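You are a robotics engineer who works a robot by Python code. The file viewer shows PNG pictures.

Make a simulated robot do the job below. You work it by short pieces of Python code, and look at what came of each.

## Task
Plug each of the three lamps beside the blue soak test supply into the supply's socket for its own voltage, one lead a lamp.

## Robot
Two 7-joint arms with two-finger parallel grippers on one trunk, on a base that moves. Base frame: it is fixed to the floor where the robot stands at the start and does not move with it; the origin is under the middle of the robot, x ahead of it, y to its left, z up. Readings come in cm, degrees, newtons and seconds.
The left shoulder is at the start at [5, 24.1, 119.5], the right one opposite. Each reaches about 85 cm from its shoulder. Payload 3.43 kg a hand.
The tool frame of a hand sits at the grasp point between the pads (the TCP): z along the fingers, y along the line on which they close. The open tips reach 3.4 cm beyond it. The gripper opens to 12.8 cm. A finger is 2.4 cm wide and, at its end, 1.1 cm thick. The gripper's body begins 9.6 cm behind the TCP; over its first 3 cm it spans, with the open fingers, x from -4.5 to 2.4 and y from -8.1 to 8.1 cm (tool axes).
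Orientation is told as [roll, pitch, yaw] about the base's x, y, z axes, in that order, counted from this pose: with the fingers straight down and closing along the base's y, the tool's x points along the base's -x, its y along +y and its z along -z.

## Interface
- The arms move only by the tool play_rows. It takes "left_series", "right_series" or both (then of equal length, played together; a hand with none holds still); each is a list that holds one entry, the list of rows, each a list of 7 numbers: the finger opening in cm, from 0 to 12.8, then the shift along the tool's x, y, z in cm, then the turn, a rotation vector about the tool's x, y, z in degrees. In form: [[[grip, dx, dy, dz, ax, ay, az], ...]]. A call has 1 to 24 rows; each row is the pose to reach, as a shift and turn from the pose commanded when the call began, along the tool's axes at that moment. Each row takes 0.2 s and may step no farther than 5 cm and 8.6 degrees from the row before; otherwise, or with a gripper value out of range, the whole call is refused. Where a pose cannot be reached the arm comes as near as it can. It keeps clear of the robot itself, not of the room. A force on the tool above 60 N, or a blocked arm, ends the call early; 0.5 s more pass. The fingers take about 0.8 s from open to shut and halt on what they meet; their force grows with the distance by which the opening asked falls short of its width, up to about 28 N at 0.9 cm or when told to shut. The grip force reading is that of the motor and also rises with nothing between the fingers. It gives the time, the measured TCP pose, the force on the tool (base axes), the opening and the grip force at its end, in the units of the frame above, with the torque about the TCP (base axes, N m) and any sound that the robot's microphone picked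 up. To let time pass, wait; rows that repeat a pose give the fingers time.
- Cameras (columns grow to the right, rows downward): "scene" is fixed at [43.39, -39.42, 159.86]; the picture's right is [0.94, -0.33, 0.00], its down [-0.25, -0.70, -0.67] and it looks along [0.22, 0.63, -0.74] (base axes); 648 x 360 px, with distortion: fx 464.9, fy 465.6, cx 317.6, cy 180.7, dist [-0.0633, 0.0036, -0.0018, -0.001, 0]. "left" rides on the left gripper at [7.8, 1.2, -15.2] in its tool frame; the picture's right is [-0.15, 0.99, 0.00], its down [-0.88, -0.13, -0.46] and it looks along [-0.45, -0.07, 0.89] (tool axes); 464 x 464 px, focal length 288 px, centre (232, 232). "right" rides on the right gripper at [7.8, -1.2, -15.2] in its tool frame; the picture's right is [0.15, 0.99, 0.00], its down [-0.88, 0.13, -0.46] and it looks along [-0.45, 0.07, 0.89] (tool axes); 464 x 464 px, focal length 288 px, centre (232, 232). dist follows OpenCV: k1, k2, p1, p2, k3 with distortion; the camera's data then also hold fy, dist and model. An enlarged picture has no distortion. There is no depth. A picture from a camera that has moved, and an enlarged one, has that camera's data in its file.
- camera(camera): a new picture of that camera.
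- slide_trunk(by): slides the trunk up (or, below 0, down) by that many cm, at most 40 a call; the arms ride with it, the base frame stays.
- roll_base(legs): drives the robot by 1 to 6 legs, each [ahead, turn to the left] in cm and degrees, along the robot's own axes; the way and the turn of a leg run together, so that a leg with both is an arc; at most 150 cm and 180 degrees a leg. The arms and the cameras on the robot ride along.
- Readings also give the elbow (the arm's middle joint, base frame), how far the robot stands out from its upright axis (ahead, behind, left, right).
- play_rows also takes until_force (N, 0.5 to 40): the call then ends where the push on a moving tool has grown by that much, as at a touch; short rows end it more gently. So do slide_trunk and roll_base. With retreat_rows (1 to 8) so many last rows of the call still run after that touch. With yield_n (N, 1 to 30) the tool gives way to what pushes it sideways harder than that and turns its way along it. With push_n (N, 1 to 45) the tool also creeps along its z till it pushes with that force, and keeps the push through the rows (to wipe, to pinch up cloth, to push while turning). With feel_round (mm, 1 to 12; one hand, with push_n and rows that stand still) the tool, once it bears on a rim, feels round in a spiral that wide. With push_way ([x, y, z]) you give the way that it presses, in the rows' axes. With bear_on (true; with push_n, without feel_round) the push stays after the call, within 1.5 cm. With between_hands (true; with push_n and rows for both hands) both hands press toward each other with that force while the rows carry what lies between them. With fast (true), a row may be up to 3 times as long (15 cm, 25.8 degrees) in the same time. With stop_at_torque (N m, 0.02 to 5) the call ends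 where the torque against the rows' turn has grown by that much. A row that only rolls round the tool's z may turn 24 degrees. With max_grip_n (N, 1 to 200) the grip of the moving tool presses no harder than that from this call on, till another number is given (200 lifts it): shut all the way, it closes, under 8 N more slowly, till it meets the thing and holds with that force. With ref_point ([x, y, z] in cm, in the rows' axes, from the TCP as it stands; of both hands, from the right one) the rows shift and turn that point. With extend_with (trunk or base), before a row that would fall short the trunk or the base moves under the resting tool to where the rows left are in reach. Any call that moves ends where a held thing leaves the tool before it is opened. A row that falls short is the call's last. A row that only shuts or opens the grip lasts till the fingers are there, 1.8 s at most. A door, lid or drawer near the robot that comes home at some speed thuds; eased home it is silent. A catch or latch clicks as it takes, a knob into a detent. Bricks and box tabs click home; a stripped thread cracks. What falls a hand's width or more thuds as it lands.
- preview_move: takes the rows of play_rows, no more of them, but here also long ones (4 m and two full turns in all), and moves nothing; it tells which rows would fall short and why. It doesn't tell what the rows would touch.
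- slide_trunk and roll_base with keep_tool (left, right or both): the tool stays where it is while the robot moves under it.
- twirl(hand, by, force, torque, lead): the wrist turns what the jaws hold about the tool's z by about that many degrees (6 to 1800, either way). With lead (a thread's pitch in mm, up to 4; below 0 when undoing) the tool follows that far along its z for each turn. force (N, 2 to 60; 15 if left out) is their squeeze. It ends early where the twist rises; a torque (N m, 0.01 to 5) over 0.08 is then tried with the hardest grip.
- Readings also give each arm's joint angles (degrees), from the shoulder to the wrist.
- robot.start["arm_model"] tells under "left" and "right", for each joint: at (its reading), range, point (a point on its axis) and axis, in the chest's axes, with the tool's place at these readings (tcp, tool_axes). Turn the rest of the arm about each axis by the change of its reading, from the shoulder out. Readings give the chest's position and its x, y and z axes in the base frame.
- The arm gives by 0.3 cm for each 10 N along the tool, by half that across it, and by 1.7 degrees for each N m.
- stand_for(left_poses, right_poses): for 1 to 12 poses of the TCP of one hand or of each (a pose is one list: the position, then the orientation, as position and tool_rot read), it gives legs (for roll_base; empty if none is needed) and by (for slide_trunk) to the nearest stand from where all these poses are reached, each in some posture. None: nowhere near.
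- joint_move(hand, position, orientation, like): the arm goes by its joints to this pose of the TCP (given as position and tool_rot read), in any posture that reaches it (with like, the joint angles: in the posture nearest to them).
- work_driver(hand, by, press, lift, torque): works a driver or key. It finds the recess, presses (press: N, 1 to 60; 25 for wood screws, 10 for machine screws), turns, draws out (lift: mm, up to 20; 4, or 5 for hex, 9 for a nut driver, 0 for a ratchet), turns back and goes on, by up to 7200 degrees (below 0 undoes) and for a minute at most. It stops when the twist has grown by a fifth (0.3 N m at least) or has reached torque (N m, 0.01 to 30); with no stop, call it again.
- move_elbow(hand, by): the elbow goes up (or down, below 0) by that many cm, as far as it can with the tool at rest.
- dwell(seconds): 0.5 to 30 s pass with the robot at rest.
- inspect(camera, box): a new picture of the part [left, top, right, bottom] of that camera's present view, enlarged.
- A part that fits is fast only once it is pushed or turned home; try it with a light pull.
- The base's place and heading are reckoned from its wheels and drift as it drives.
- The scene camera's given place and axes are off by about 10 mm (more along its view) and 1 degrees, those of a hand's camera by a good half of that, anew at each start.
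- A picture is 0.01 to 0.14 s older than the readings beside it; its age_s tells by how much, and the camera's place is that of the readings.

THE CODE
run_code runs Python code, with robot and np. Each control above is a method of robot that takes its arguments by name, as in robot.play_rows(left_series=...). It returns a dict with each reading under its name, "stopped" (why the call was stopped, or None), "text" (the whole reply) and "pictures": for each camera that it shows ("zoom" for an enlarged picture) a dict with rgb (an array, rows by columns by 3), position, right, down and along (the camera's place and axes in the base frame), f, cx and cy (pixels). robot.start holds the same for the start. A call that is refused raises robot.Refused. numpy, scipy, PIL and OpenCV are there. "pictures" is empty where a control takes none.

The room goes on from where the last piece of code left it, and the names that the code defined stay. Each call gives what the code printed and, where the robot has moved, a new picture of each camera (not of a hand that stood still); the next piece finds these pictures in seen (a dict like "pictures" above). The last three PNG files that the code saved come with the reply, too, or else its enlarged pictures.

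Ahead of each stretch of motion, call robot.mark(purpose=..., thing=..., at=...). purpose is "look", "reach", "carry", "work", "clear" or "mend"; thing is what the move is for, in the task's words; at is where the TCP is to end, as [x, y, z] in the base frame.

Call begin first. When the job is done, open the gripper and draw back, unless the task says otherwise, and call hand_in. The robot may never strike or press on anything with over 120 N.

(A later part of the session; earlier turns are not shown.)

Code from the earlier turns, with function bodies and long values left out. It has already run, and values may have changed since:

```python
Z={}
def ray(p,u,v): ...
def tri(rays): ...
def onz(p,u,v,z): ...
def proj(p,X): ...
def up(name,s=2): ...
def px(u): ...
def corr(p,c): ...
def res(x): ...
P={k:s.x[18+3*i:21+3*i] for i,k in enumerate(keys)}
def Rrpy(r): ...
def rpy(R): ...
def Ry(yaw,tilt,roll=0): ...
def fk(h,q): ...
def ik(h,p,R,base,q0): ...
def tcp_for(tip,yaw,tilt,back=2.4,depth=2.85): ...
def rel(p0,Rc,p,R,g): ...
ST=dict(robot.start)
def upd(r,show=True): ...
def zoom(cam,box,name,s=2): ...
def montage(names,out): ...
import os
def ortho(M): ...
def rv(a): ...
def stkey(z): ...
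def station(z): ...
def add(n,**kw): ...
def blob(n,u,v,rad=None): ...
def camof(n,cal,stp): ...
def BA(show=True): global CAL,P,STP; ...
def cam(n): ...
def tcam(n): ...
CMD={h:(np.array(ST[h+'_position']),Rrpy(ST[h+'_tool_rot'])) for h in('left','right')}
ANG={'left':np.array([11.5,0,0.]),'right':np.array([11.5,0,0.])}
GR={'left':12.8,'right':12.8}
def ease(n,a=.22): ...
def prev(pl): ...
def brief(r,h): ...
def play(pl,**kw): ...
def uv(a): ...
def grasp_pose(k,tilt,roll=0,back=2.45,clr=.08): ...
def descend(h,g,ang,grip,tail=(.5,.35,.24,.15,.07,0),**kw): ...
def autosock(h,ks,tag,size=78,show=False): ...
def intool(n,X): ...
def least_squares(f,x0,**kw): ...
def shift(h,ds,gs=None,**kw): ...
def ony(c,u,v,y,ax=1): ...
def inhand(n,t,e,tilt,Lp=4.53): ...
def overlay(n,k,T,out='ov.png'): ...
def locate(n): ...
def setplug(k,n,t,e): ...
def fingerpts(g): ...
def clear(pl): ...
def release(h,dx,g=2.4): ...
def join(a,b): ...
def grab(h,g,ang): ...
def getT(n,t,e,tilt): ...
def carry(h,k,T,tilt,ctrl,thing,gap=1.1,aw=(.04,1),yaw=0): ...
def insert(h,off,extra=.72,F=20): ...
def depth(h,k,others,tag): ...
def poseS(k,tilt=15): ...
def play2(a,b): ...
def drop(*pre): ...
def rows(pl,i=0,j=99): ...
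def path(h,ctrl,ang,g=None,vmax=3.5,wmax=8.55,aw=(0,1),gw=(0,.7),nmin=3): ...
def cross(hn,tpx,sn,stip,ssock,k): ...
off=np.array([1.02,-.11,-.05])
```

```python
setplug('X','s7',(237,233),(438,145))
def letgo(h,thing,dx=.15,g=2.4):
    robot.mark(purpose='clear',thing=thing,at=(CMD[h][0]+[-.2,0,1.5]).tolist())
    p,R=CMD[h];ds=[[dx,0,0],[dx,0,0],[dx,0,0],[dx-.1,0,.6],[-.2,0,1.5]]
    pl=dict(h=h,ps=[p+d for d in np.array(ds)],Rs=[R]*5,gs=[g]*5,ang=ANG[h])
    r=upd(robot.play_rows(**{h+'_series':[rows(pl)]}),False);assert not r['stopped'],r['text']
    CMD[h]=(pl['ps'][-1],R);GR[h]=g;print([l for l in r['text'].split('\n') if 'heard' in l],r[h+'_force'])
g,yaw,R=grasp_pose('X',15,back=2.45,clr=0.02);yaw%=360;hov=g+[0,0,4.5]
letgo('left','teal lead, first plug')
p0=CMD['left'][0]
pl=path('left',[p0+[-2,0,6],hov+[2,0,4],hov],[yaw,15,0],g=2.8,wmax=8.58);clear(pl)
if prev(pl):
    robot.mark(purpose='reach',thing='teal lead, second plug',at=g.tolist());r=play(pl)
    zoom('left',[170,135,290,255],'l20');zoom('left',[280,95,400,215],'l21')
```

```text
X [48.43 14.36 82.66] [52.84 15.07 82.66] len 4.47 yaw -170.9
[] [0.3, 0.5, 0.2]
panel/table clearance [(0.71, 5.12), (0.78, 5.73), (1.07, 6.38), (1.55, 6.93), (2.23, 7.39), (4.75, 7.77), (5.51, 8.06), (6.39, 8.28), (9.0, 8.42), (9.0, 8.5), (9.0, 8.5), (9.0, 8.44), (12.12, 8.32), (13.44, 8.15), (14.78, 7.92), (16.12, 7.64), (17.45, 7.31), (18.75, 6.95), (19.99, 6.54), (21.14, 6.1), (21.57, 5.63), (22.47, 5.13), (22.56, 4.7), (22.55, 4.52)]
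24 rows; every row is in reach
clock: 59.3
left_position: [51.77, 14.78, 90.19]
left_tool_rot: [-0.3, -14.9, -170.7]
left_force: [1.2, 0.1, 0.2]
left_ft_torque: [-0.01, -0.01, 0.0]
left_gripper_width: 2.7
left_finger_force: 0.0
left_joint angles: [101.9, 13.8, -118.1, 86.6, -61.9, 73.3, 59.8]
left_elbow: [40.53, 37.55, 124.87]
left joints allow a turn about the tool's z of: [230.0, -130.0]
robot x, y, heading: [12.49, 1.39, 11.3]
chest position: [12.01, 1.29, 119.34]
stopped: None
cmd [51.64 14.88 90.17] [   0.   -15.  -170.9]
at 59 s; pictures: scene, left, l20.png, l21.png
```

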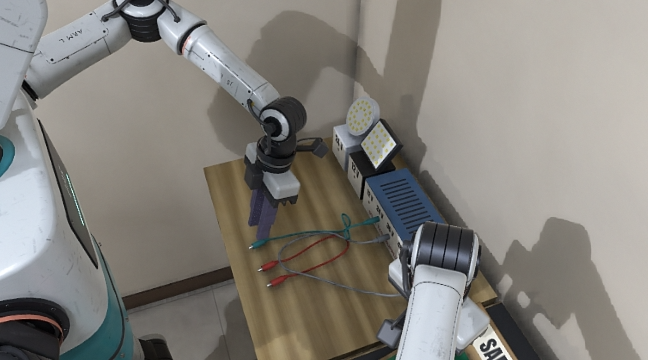

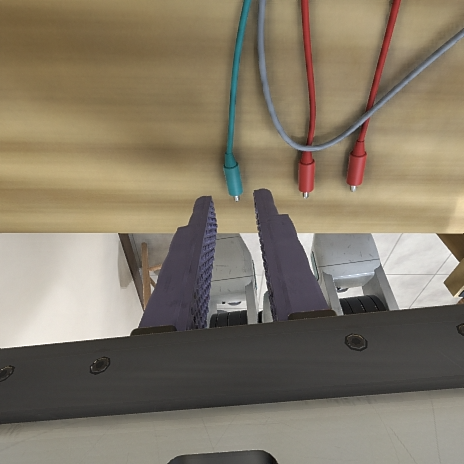

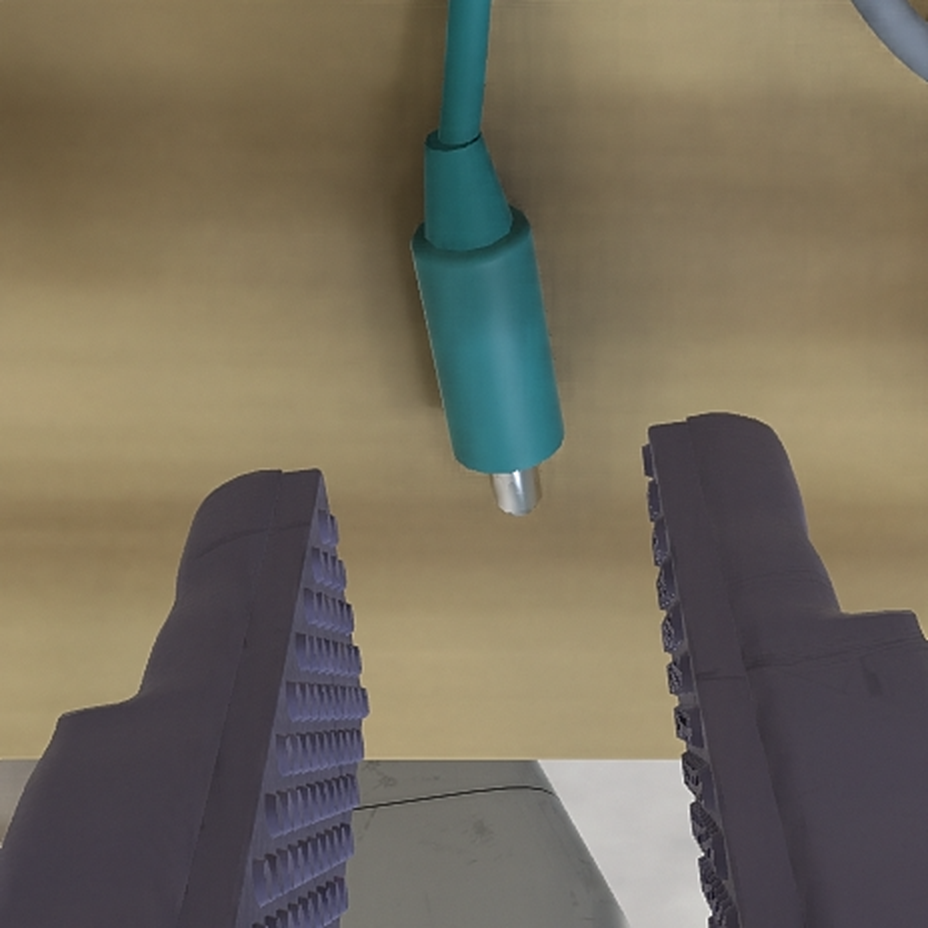

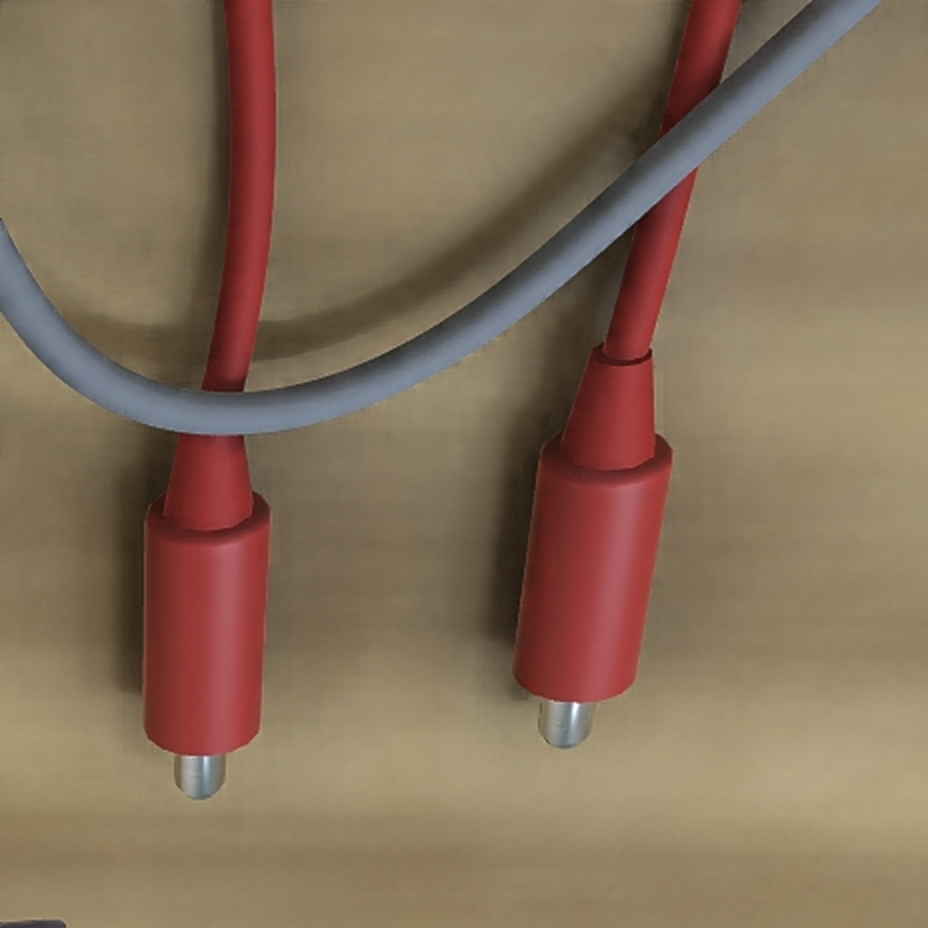

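```python
add('l21',rB_t=(200,792),rA_t=(564,741),rA_e=(623,354))
p,R=locate('l20');print(p,CMD['left'][0])
setplug('X','l20',(519,508),(454,141))
g,yaw,R=grasp_pose('X',15,back=2.48,clr=-0.02);yaw%=360
g[:2]+=.6*(CMD['left'][0]-p)[:2]
r=grab('left',g,[yaw,15,0])
zoom('left',[170,160,290,280],'l22')
```

```text
[51.80747636 14.9538479  90.30027194] [51.63715703 14.87731868 90.17228849]
X [48.44 14.39 82.66] [52.85 15.2  82.66] len 4.49 yaw -169.6
panel/table clearance [(21.94, 4.08), (21.95, 3.03), (21.57, 1.97), (21.19, 0.92), (21.2, 0.48), (21.2, 0.23), (21.2, 0.08), (21.2, 0.02)]
clock: 61.8
left_position: [51.55, 14.91, 85.59]
left_tool_rot: [-0.3, -14.8, -169.9]
left_force: [0.1, 0.1, -0.9]
left_ft_torque: [0.0, 0.01, -0.02]
left_gripper_width: 2.7
left_finger_force: 0.1
left_joint angles: [97.0, 12.6, -120.4, 84.4, -64.9, 69.3, 60.0]
left_elbow: [40.92, 36.97, 122.16]
left joints allow a turn about the tool's z of: [230.0, -130.0]
robot x, y, heading: [12.49, 1.39, 11.3]
chest position: [12.02, 1.3, 119.34]
stopped: None
cmd [51.56 14.93 85.67] [   0.   -15.  -169.6]
clock: 62.8
left_position: [51.54, 14.92, 85.57]
left_tool_rot: [-0.3, -14.8, -169.5]
left_force: [0.9, 0.7, -0.3]
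left_ft_torque: [0.02, -0.03, 0.01]
left_gripper_width: 1.08
left_finger_force: 28.2
left_joint angles: [97.0, 12.7, -120.4, 84.5, -64.8, 69.2, 60.5]
left_elbow: [41.03, 37.14, 122.16]
left joints allow a turn about the tool's z of: [230.0, -130.0]
robot x, y, heading: [12.49, 1.39, 11.3]
chest position: [12.01, 1.3, 119.34]
stopped: None
cmd [51.56 14.93 85.63] [   0.   -15.  -169.6]
at 63 s; pictures: scene, left, l22.png
```

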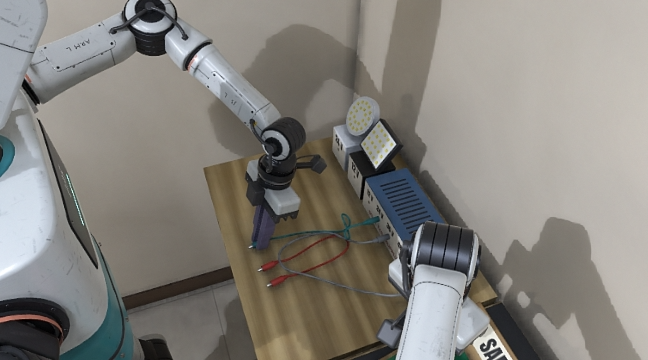

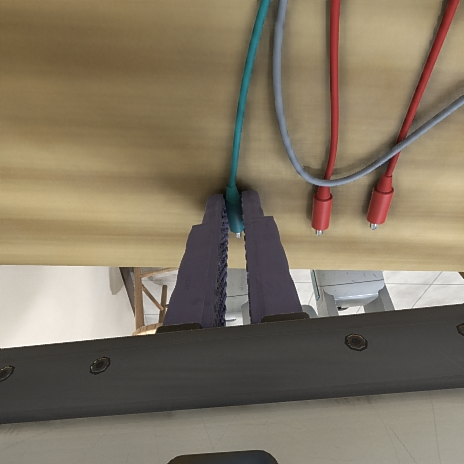

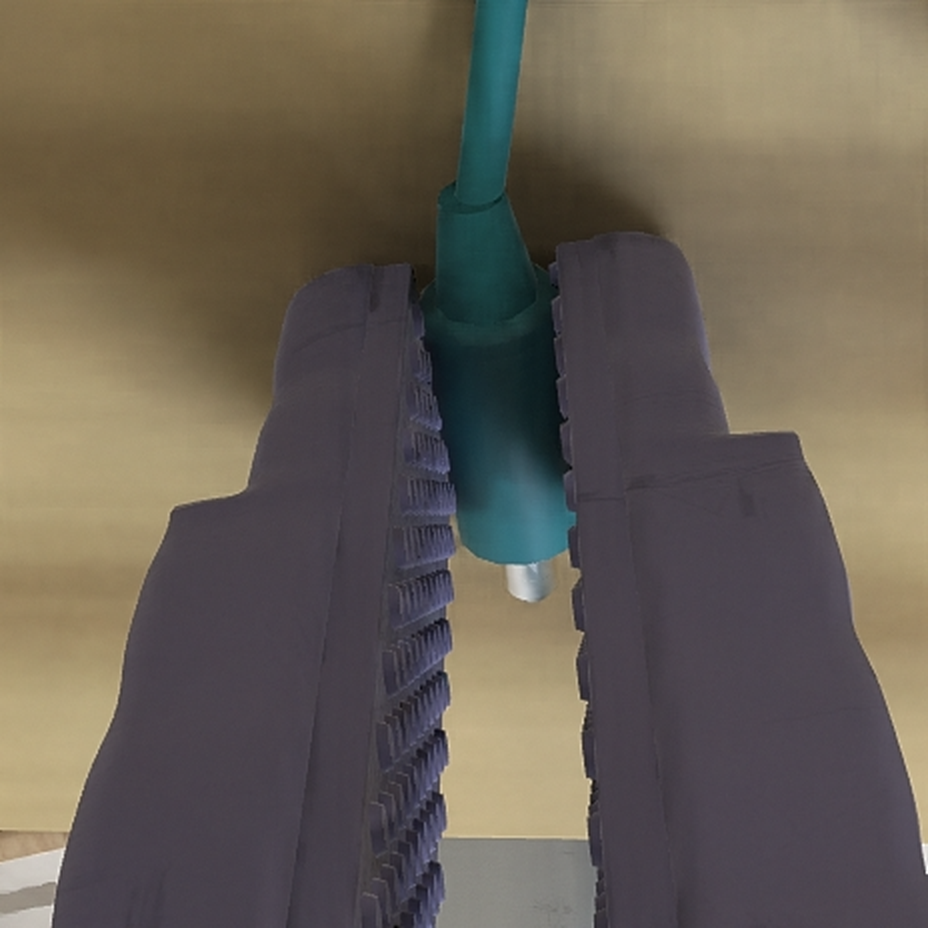

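```python
T=getT('l22',(531,594),(473,197),15)+np.array([-.02,0,.05])
def elbows(pl):
    q=np.array(ST[pl['h']+'_joint angles']);out=[]
    sh=np.array([12.13,25.85,119.4])
    for p,R in zip(pl['ps'],pl['Rs']):
        w=p-23.6*R[:,2];d=w-sh;L=np.linalg.norm(d);a=(31.06**2-30.07**2+L*L)/(2*L);rr=np.sqrt(31.06**2-a*a)
        out.append(sh[1]+a*d[1]/L+rr*np.sqrt(1-(d[1]/L)**2))
    print('max possible elbow y',round(max(out),1))
ctrl=lambda a,b:[a+[0,3,5],[50,39,90],b+[-5,1,.5]]
pre=P['L24']-[1.1,0,0]-Ry(0,15)@T
elbows(path('left',ctrl(CMD['left'][0],pre)+[pre],[0,15,0]))
r=carry('left','L24',T,15,ctrl,"teal lead, plug to the 24 V lamp",aw=(.0,1))
zoom('left',[170,160,290,280],'l23')
zoom('scene',[290,115,398,175],'s8')
```

```text
T [-2.38 -0.02  3.66] [-2.43 -0.02  3.76]
max possible elbow y 46.6
panel/table clearance [(21.44, 0.27), (21.72, 0.93), (21.83, 1.62), (21.53, 2.2), (21.56, 2.68), (21.18, 3.06), (20.73, 3.37), (20.21, 3.61), (19.61, 3.79), (18.92, 3.92), (18.14, 4.0), (17.28, 4.04), (16.33, 4.05), (15.18, 4.03), (13.58, 3.99), (11.94, 3.93), (10.29, 3.86), (8.68, 3.78), (7.13, 3.7), (5.69, 3.61), (4.4, 3.52), (3.31, 3.43), (2.59, 3.36), (2.36, 3.33)]
tip gap [27.2, 27.2, 27.2, 27.1, 26.8, 26.3, 25.7, 24.9, 23.9, 22.8, 21.4, 19.9, 18.3, 16.5, 14.7, 12.8, 10.8, 8.9, 7.1, 5.3, 3.7, 2.4, 1.4, 1.1]
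24 rows; every row is in reach
clock: 68.0
left_position: [71.19, 32.15, 88.88]
left_tool_rot: [-0.3, -15.4, 0.1]
left_force: [0.1, -0.9, 0.7]
left_ft_torque: [0.01, -0.01, 0.01]
left_gripper_width: 1.08
left_finger_force: 27.9
left_joint angles: [93.5, 25.2, -112.8, 64.8, -85.2, 58.4, -151.1]
left_elbow: [38.04, 42.84, 120.47]
left joints allow a turn about the tool's z of: [20.0, -330.0]
robot x, y, heading: [12.49, 1.39, 11.3]
chest position: [12.01, 1.3, 119.38]
stopped: None
cmd [71.07 32.2  88.98] [  0. -15.   0.]
at 68 s; pictures: scene, left, l23.png, s8.png
```

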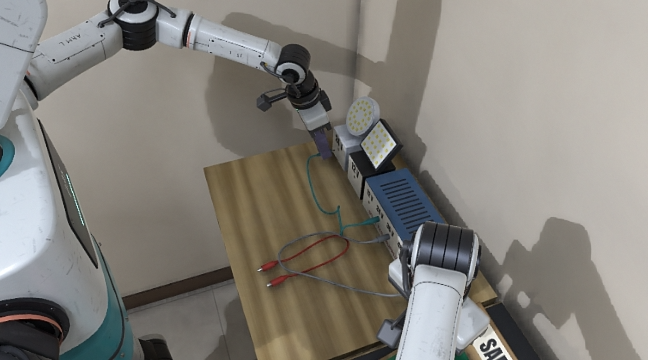

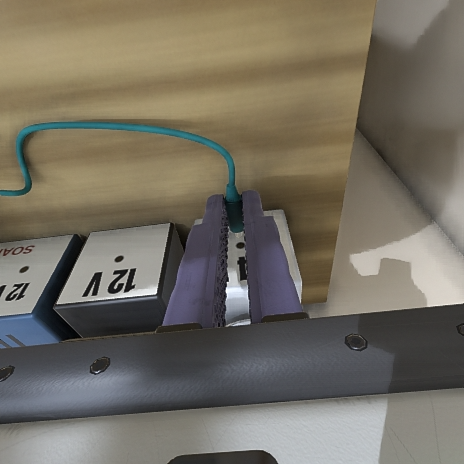

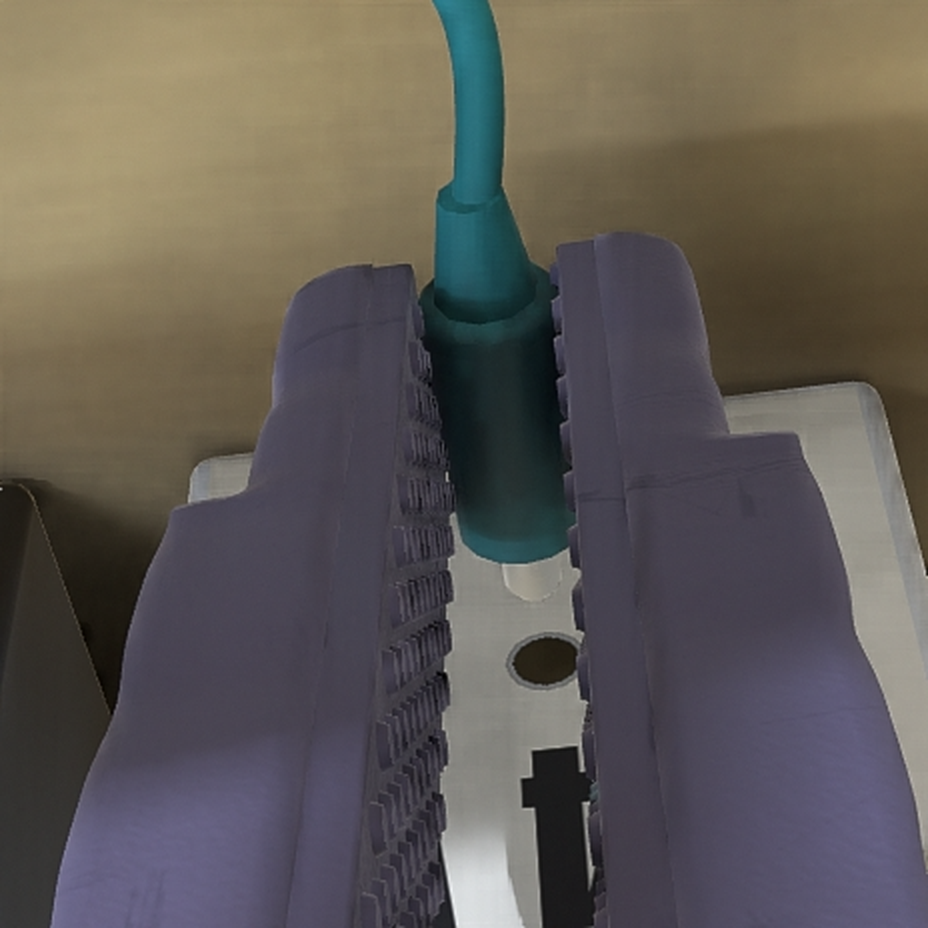

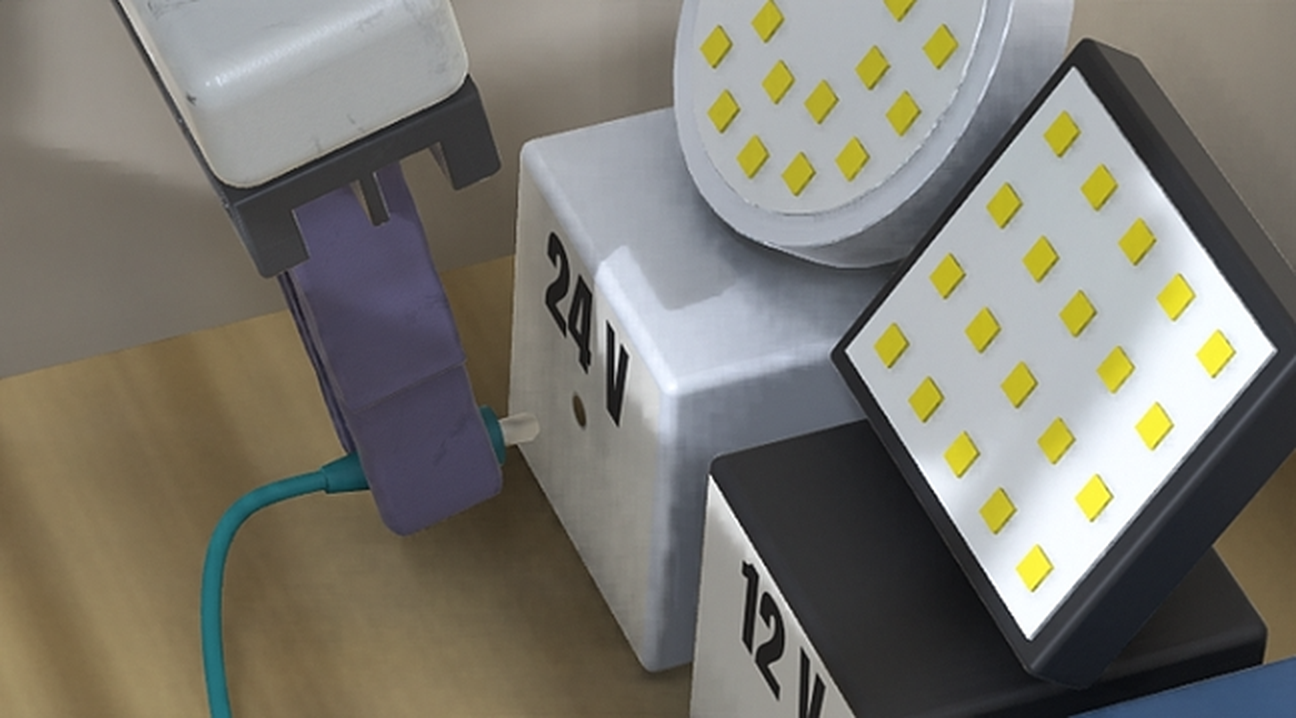

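```python
add('l23',L24=(547,660))
autosock('left',['S12','L12'],'l24');os.remove('l24m.png')
p,R=locate('l23');print(p,station(Z['l23'])[0])
off=P['L24']-(p+R@T);print('off',off,'resid',2*proj(cam('l23'),P['L24']))
o2=cross('l23',(534,594),'s8',(538,425),blob('s8',580,411,13),'L24')
zoom('scene',[300,195,408,255],'s9')
```

```text
S12 pred 297 465 got (np.float64(287.7), np.float64(458.8))
L12 pred 464 461 got (np.float64(454.2), np.float64(452.1))
[71.21777043 32.1506892  88.95501303] [71.17763058 32.08161184 88.90033488]
off [0.93428388 0.05628608 0.00137358] resid [547.75950437 660.4879359 ]
scene resid [3.  0.2]
off [0.89 0.04 0.04] [0.01 0.01] T [-2.44  0.    3.79]
at 68 s; pictures: s9.png
```

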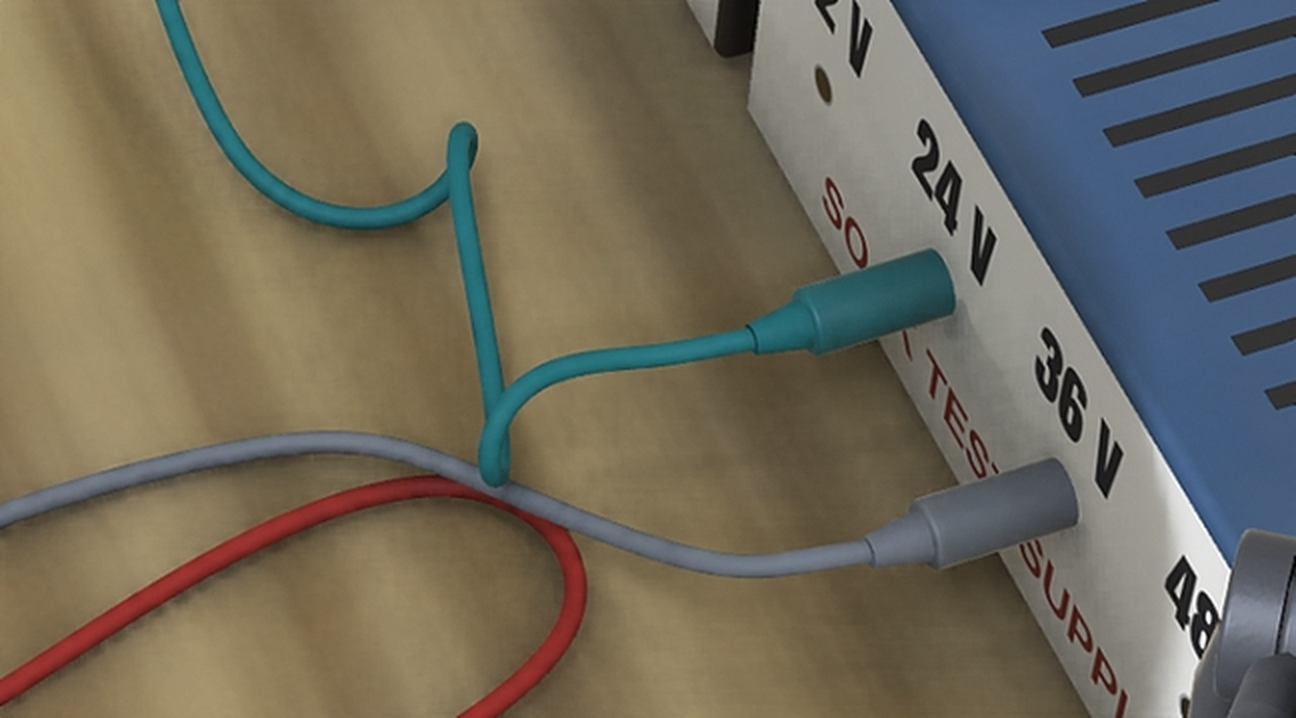

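```python
T=np.array([-2.43,0,3.76]);off=np.array([.92,.05,.04])
robot.mark(purpose='work',thing="teal lead, plug into the 24 V lamp",at=(CMD['left'][0]+off+[.9,0,0]).tolist())
r=insert('left',off)
depth('left','L24',['S12','L12'],'l25');drop('l25')
if 'snap' in r['text'] and not r['stopped']:
    f=np.array(r['left_force']);b=(-f[0]+3.5)/19
    r=shift('left',[[-b*s,0,0] for s in(.45,.8,1)])
    depth('left','L24',['S12','L12'],'l26');drop('l26')
```

```text
clock: 71.4
left_position: [73.16, 32.21, 88.98]
left_tool_rot: [0.0, -14.4, -0.1]
left_force: [-13.4, -0.6, 3.0]
left_ft_torque: [-0.08, 0.34, -0.07]
left_gripper_width: 1.08
left_finger_force: 27.9
left_joint angles: [91.4, 20.2, -110.9, 54.3, -82.3, 61.1, -157.5]
left_elbow: [39.7, 40.6, 119.59]
left joints allow a turn about the tool's z of: [10.0, -340.0]
robot x, y, heading: [12.49, 1.39, 11.3]
chest position: [11.91, 1.22, 119.45]
heard: snap
stopped: None
cmd [73.61 32.25 89.02] [  0. -15.   0.]
S12 pred 113 461 got (np.float64(113.4), np.float64(456.9))
L12 pred 459 461 got (np.float64(456.4), np.float64(454.8))
[73.14 32.15 89.08] [  0.  -14.4  -0.2] depth [ 0.96 -0.03  0.05]
clock: 72.3
left_position: [72.94, 32.17, 88.98]
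left_tool_rot: [-0.1, -15.6, -0.2]
left_force: [5.1, -2.0, -1.0]
left_ft_torque: [-0.04, -0.09, 0.0]
left_gripper_width: 1.08
left_finger_force: 28.1
left_joint angles: [92.0, 22.0, -111.4, 57.9, -83.8, 59.2, -155.2]
left_elbow: [39.01, 41.38, 119.93]
left joints allow a turn about the tool's z of: [10.0, -330.0]
robot x, y, heading: [12.51, 1.39, 11.3]
chest position: [12.12, 1.16, 119.37]
stopped: None
cmd [72.72 32.25 89.02] [  0. -15.   0.]
S12 pred 124 466 got (np.float64(117.2), np.float64(454.4))
L12 pred 462 468 got (np.float64(457.3), np.float64(454.0))
[73.07 32.17 89.04] [ -0.1 -15.6  -0.2] depth [ 0.95 -0.02  0.07]
at 72 s; pictures: scene, left, ov.png
```

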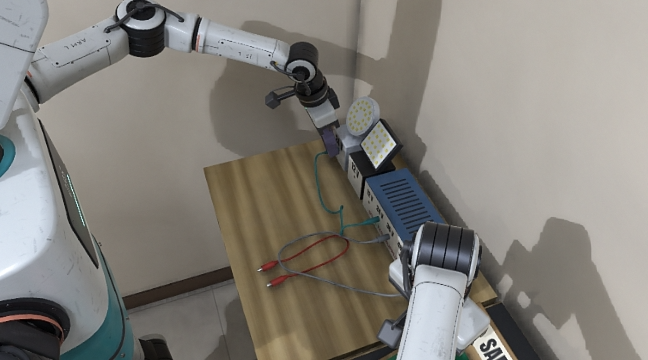

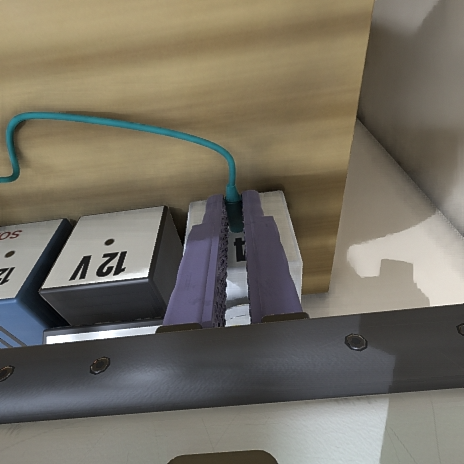

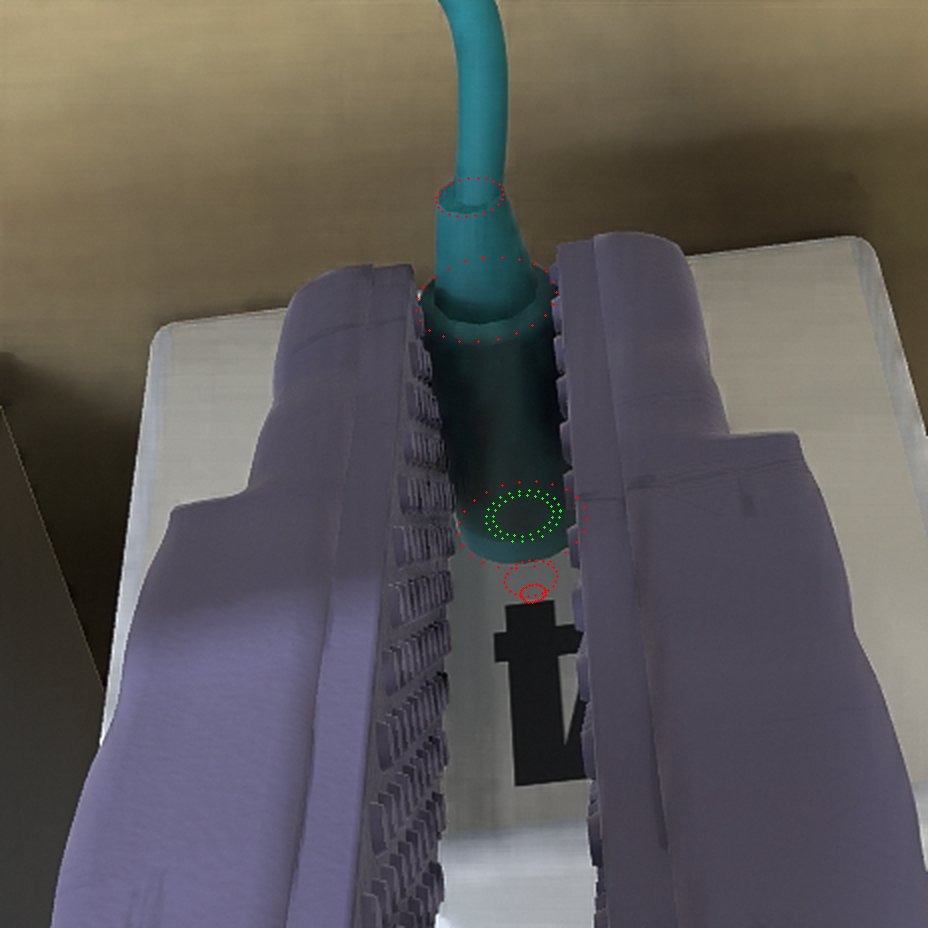

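```python
g,yaw,R=grasp_pose('rB',15,back=2.45,clr=0.0);yaw%=360;hov=g+[0,0,4.5]
letgo('left','teal lead, second plug',dx=.2)
p0=CMD['left'][0]
pl=path('left',[p0+[-3,-.5,5],hov+[3,5,4],hov],[yaw,15,0],g=2.6,wmax=8.58);clear(pl)
if prev(pl):
    robot.mark(purpose='reach',thing='red lead, first plug',at=g.tolist());r=play(pl)
    zoom('left',[190,120,310,240],'l27')
```

```text
[] [0.4, -0.7, -0.5]
panel/table clearance [(0.94, 5.09), (1.1, 5.6), (1.46, 6.14), (1.98, 6.62), (2.66, 7.02), (3.5, 7.36), (4.47, 7.63), (6.71, 7.84), (7.62, 7.98), (8.61, 8.06), (9.67, 8.09), (10.8, 8.06), (11.99, 7.97), (13.21, 7.84), (14.46, 7.65), (15.72, 7.41), (16.98, 7.13), (18.22, 6.81), (19.42, 6.44), (20.56, 6.03), (21.01, 5.58), (21.97, 5.1), (22.11, 4.68), (22.15, 4.5)]
24 rows; every row is in reach
clock: 78.9
left_position: [52.11, 9.11, 90.21]
left_tool_rot: [0.3, -15.0, -170.5]
left_force: [-0.1, 0.8, -0.3]
left_ft_torque: [-0.02, 0.01, -0.02]
left_gripper_width: 2.68
left_finger_force: 0.1
left_joint angles: [103.2, 3.6, -120.5, 80.8, -55.7, 70.3, 61.3]
left_elbow: [41.86, 31.99, 125.43]
left joints allow a turn about the tool's z of: [240.0, -130.0]
robot x, y, heading: [12.49, 1.39, 11.3]
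chest position: [11.97, 1.22, 119.51]
stopped: None
cmd [52.04  9.07 90.15] [   0.   -15.  -170.4]
at 79 s; pictures: scene, left, l27.png
```

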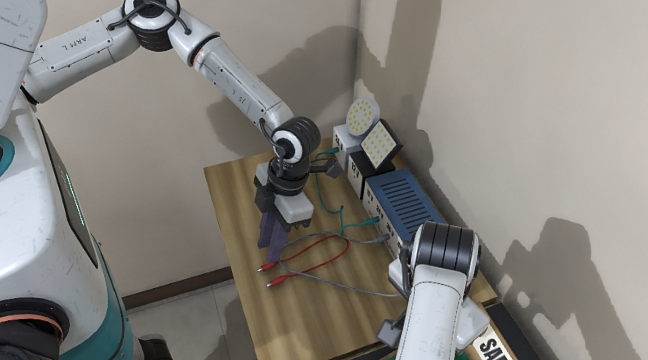

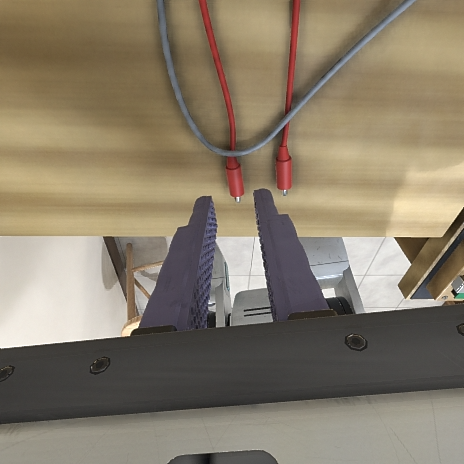

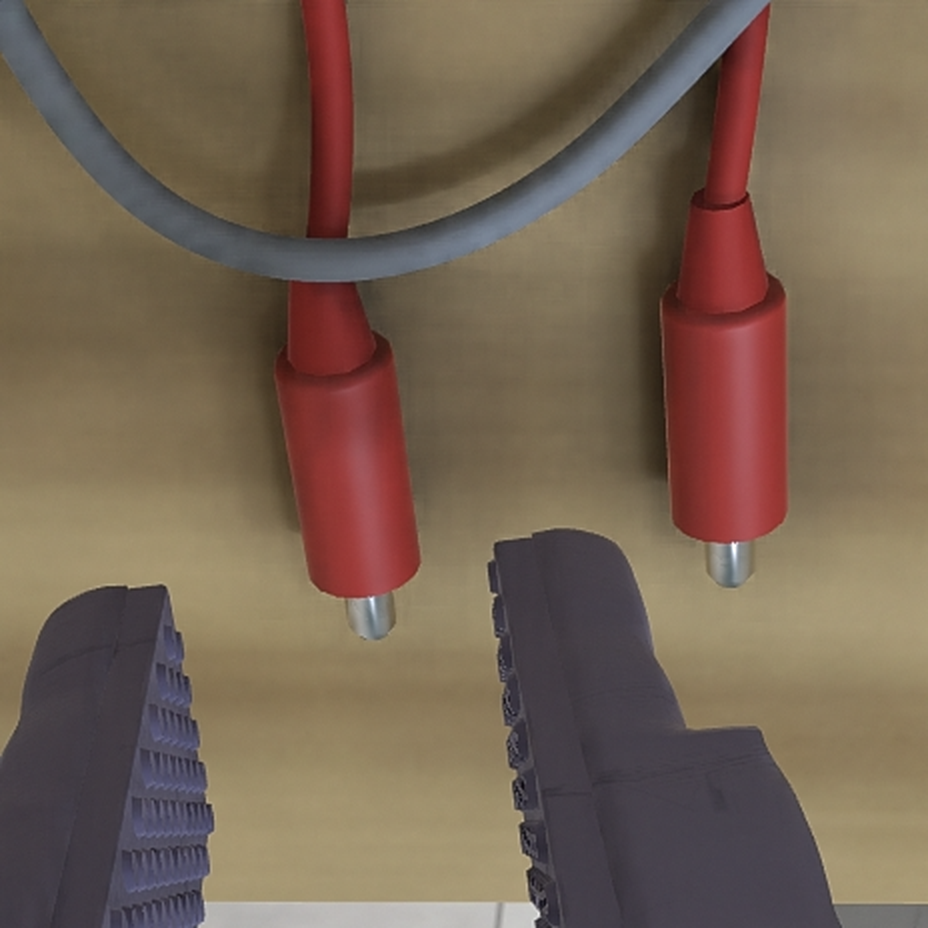

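```python
add('l27',rB_t=(373,632),rA_t=(731,580),rA_e=(721,200))
p,R=locate('l27');print(p,CMD['left'][0])
g,yaw,R=grasp_pose('rB',15,back=2.45,clr=-0.02);yaw%=360
g[:2]+=.6*(CMD['left'][0]-p)[:2]
r=grab('left',g,[yaw,15,0])
zoom('left',[170,160,290,280],'l28')
```

```text
[52.22364105  9.24503109 90.19435893] [52.03583516  9.06541037 90.15228849]
panel/table clearance [(21.55, 4.07), (21.58, 3.02), (21.23, 1.96), (20.87, 0.91), (20.89, 0.48), (20.89, 0.23), (20.89, 0.08), (20.89, 0.02)]
clock: 81.4
left_position: [51.83, 8.94, 85.67]
left_tool_rot: [0.0, -14.9, -170.6]
left_force: [0.2, -0.5, -0.4]
left_ft_torque: [0.01, 0.02, -0.02]
left_gripper_width: 2.68
left_finger_force: 0.0
left_joint angles: [98.3, 1.9, -123.0, 78.6, -58.5, 66.7, 61.0]
left_elbow: [42.34, 31.6, 123.24]
left joints allow a turn about the tool's z of: [240.0, -120.0]
robot x, y, heading: [12.49, 1.39, 11.3]
chest position: [11.96, 1.22, 119.51]
stopped: None
cmd [51.92  8.96 85.67] [   0.   -15.  -170.4]
clock: 82.4
left_position: [51.83, 8.95, 85.66]
left_tool_rot: [0.0, -14.9, -170.6]
left_force: [-0.3, 0.4, 0.3]
left_ft_torque: [-0.01, -0.04, -0.01]
left_gripper_width: 1.08
left_finger_force: 28.0
left_joint angles: [98.3, 1.9, -123.0, 78.6, -58.5, 66.7, 61.0]
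left_elbow: [42.34, 31.6, 123.24]
left joints allow a turn about the tool's z of: [240.0, -120.0]
robot x, y, heading: [12.49, 1.39, 11.3]
chest position: [11.96, 1.21, 119.5]
stopped: None
cmd [51.92  8.96 85.63] [   0.   -15.  -170.4]
at 82 s; pictures: scene, left, l28.png
```

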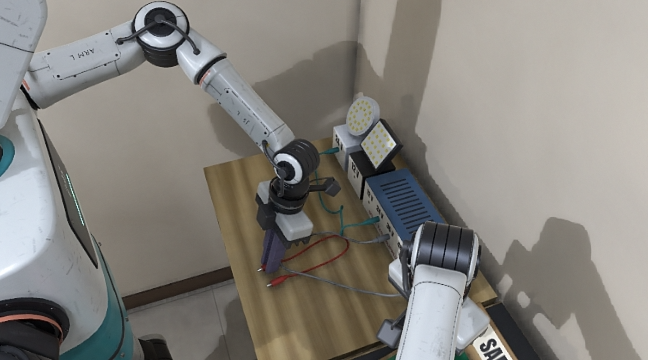

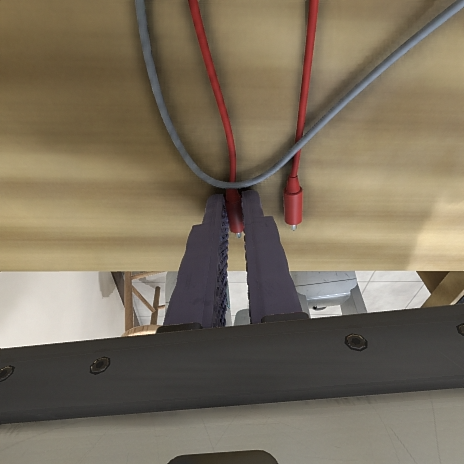

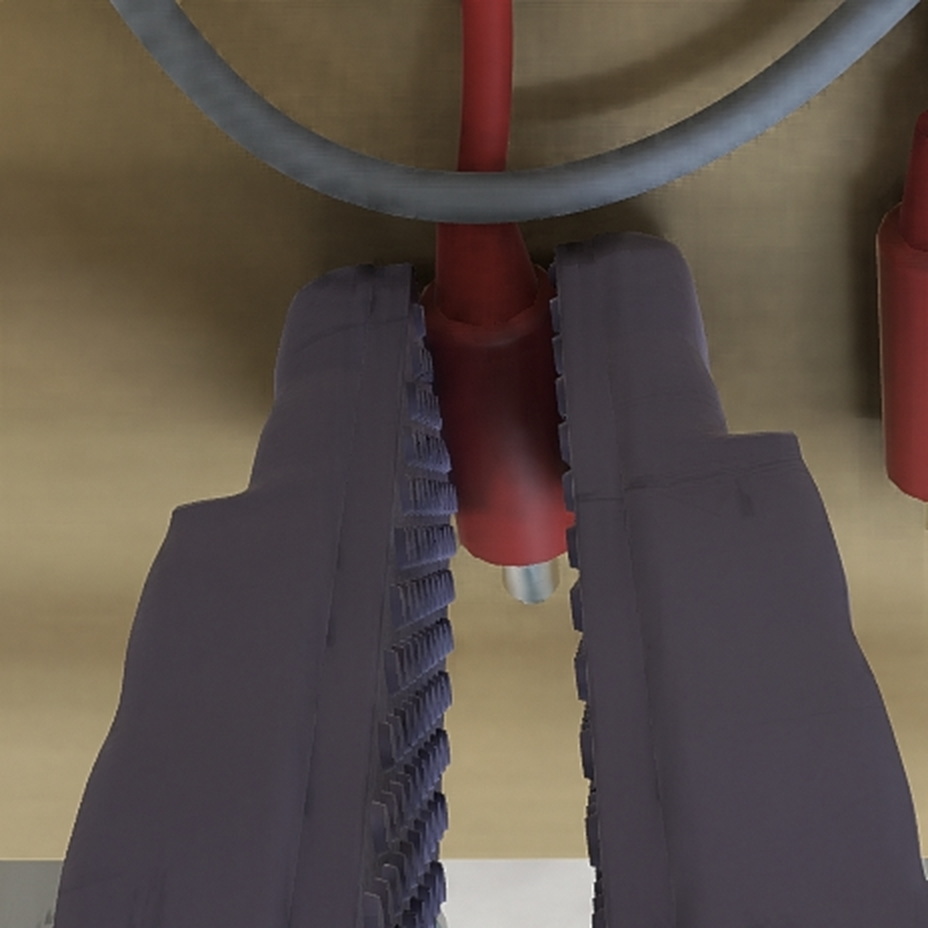

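```python
T=np.array([-2.45,0,3.75])
ctrl=lambda a,b:[a+[-5,5,1],[48,30,86.5],[66,30,96],b+[-1,2,4.5]]
pre=P['S12']-[1.1,0,0]-Ry(0,15)@T
pl=path('left',ctrl(CMD['left'][0],pre)+[pre],[0,15,0]);elbows(pl)
print([(p+3.4*R[:,2]).round(1).tolist() for p,R in zip(pl['ps'],pl['Rs'])])
r=carry('left','S12',T,15,ctrl,"red lead, plug to the supply's 12 V socket",aw=(.0,1))
zoom('left',[170,160,290,280],'l29')
zoom('scene',[310,180,418,240],'s10')
```

```text
max possible elbow y 41.4
[[50.7, 9.2, 82.4], [49.9, 10.5, 82.6], [49.3, 12.3, 82.8], [49.0, 14.3, 83.1], [49.0, 16.3, 83.4], [49.5, 18.2, 83.8], [50.2, 20.0, 84.3], [51.3, 21.6, 84.8], [52.6, 23.0, 85.4], [54.1, 24.0, 86.1], [55.8, 24.8, 86.7], [57.7, 25.2, 87.3], [59.6, 25.2, 87.9], [61.5, 24.9, 88.4], [63.3, 24.3, 88.8], [65.1, 23.4, 89.0], [66.7, 22.2, 89.1], [68.1, 20.9, 89.0], [69.3, 19.5, 88.7], [70.3, 18.1, 88.3], [71.0, 16.8, 87.6], [71.5, 15.6, 86.8], [71.8, 14.9, 86.0], [71.9, 14.7, 85.7]]
panel/table clearance [(21.46, 0.05), (22.47, 0.22), (22.81, 0.44), (22.88, 0.7), (22.68, 1.03), (22.52, 1.44), (21.76, 1.92), (20.78, 2.47), (19.79, 3.08), (18.41, 3.71), (17.62, 4.36), (16.01, 4.98), (14.19, 5.55), (12.16, 6.04), (10.21, 6.41), (8.41, 6.66), (6.8, 6.74), (5.42, 6.64), (4.29, 6.36), (3.43, 5.89), (2.85, 5.24), (2.52, 4.43), (2.42, 3.66), (2.41, 3.33)]
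tip gap [27.2, 28.0, 28.6, 28.8, 28.6, 28.0, 27.1, 25.8, 24.1, 22.3, 20.2, 18.0, 15.8, 13.5, 11.3, 9.2, 7.3, 5.6, 4.2, 3.0, 2.1, 1.5, 1.2, 1.1]
24 rows; every row is in reach
clock: 87.6
left_position: [71.12, 14.75, 89.19]
left_tool_rot: [0.1, -15.4, -0.3]
left_force: [0.3, 0.4, -0.2]
left_ft_torque: [0.04, 0.01, -0.02]
left_gripper_width: 1.11
left_finger_force: 28.7
left_joint angles: [94.3, 4.2, -114.5, 61.6, -86.0, 60.2, -133.0]
left_elbow: [42.66, 32.72, 121.09]
left joints allow a turn about the tool's z of: [30.0, -310.0]
robot x, y, heading: [12.49, 1.39, 11.3]
chest position: [12.02, 1.2, 119.46]
stopped: None
cmd [71.02 14.68 88.98] [  0. -15.   0.]
at 88 s; pictures: scene, left, l29.png, s10.png
```

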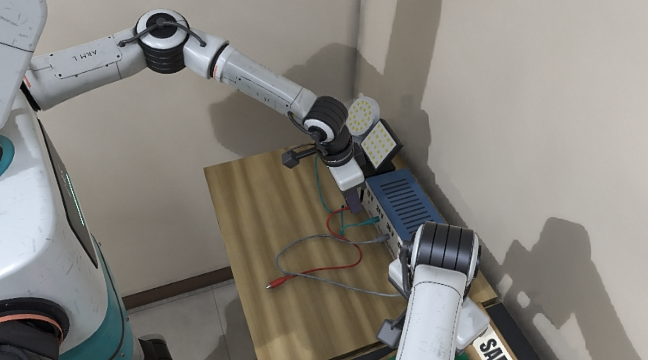

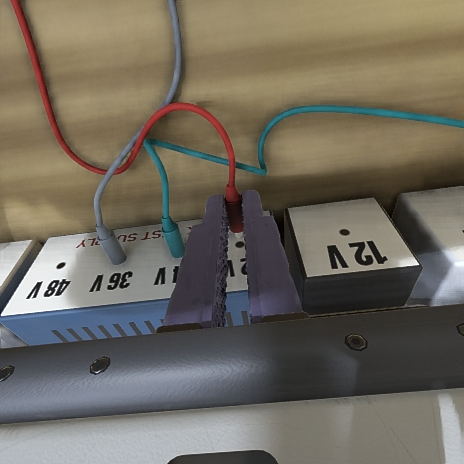

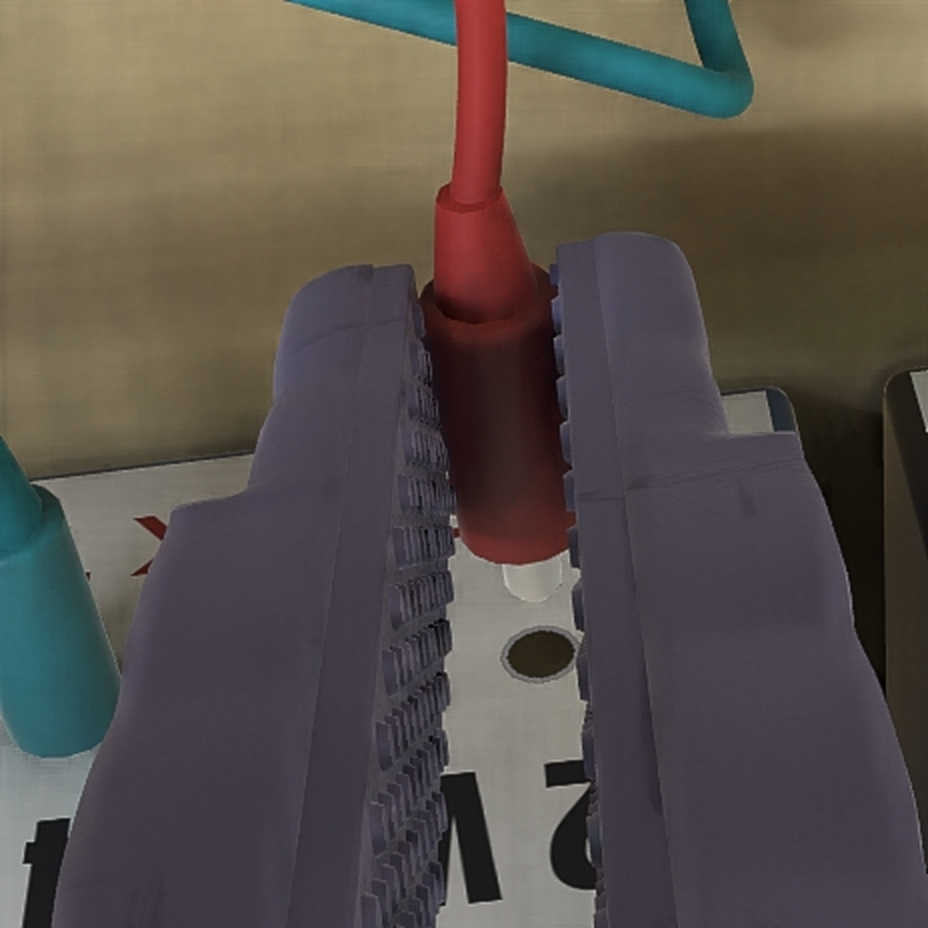

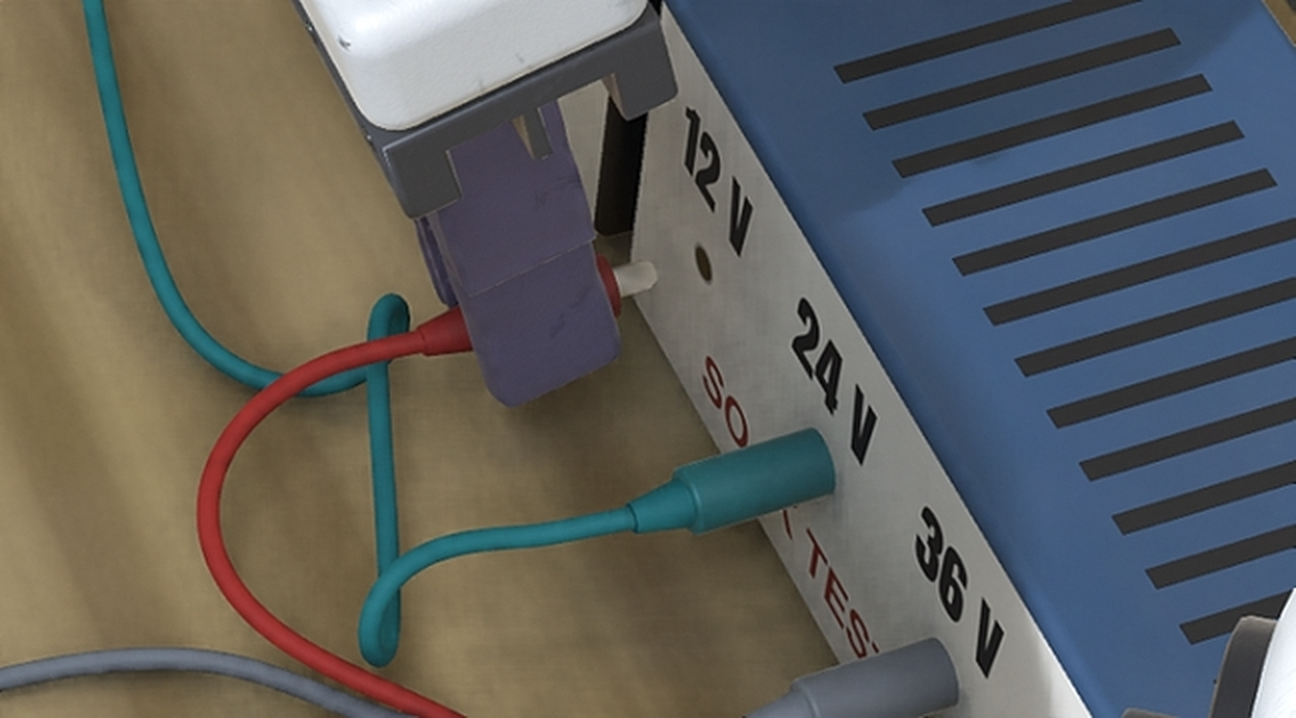

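```python
add('l29',S12=(541.5,654))
autosock('left',['S48','L12'],'l30');os.remove('l30m.png')
p,R=locate('l29');print(p,station(Z['l29'])[0])
off=P['S12']-(p+R@T);print('off',off,'resid',2*proj(cam('l29'),P['S12']))
o2=cross('l29',(534,594),'s10',(656,274),blob('s10',704,264,14),'S12')
zoom('scene',[260,195,400,300],'s11')
zoom('left',[60,70,210,220],'l31')
```

```text
S48 pred 467 467 got (np.float64(452.3), np.float64(459.9))
L12 pred 462 469 got (np.float64(459.4), np.float64(468.1))
[71.14798924 14.7317933  89.11365704] [71.07700572 14.70304638 89.1450611 ]
off [ 0.94901828 -0.0398756  -0.15352094] resid [540.11313393 653.85233671]
scene resid [3.  0.1]
off [ 0.92 -0.04 -0.08] [0.02 0.02] T [-2.46 -0.    3.83]
at 88 s; pictures: s11.png, l31.png
```

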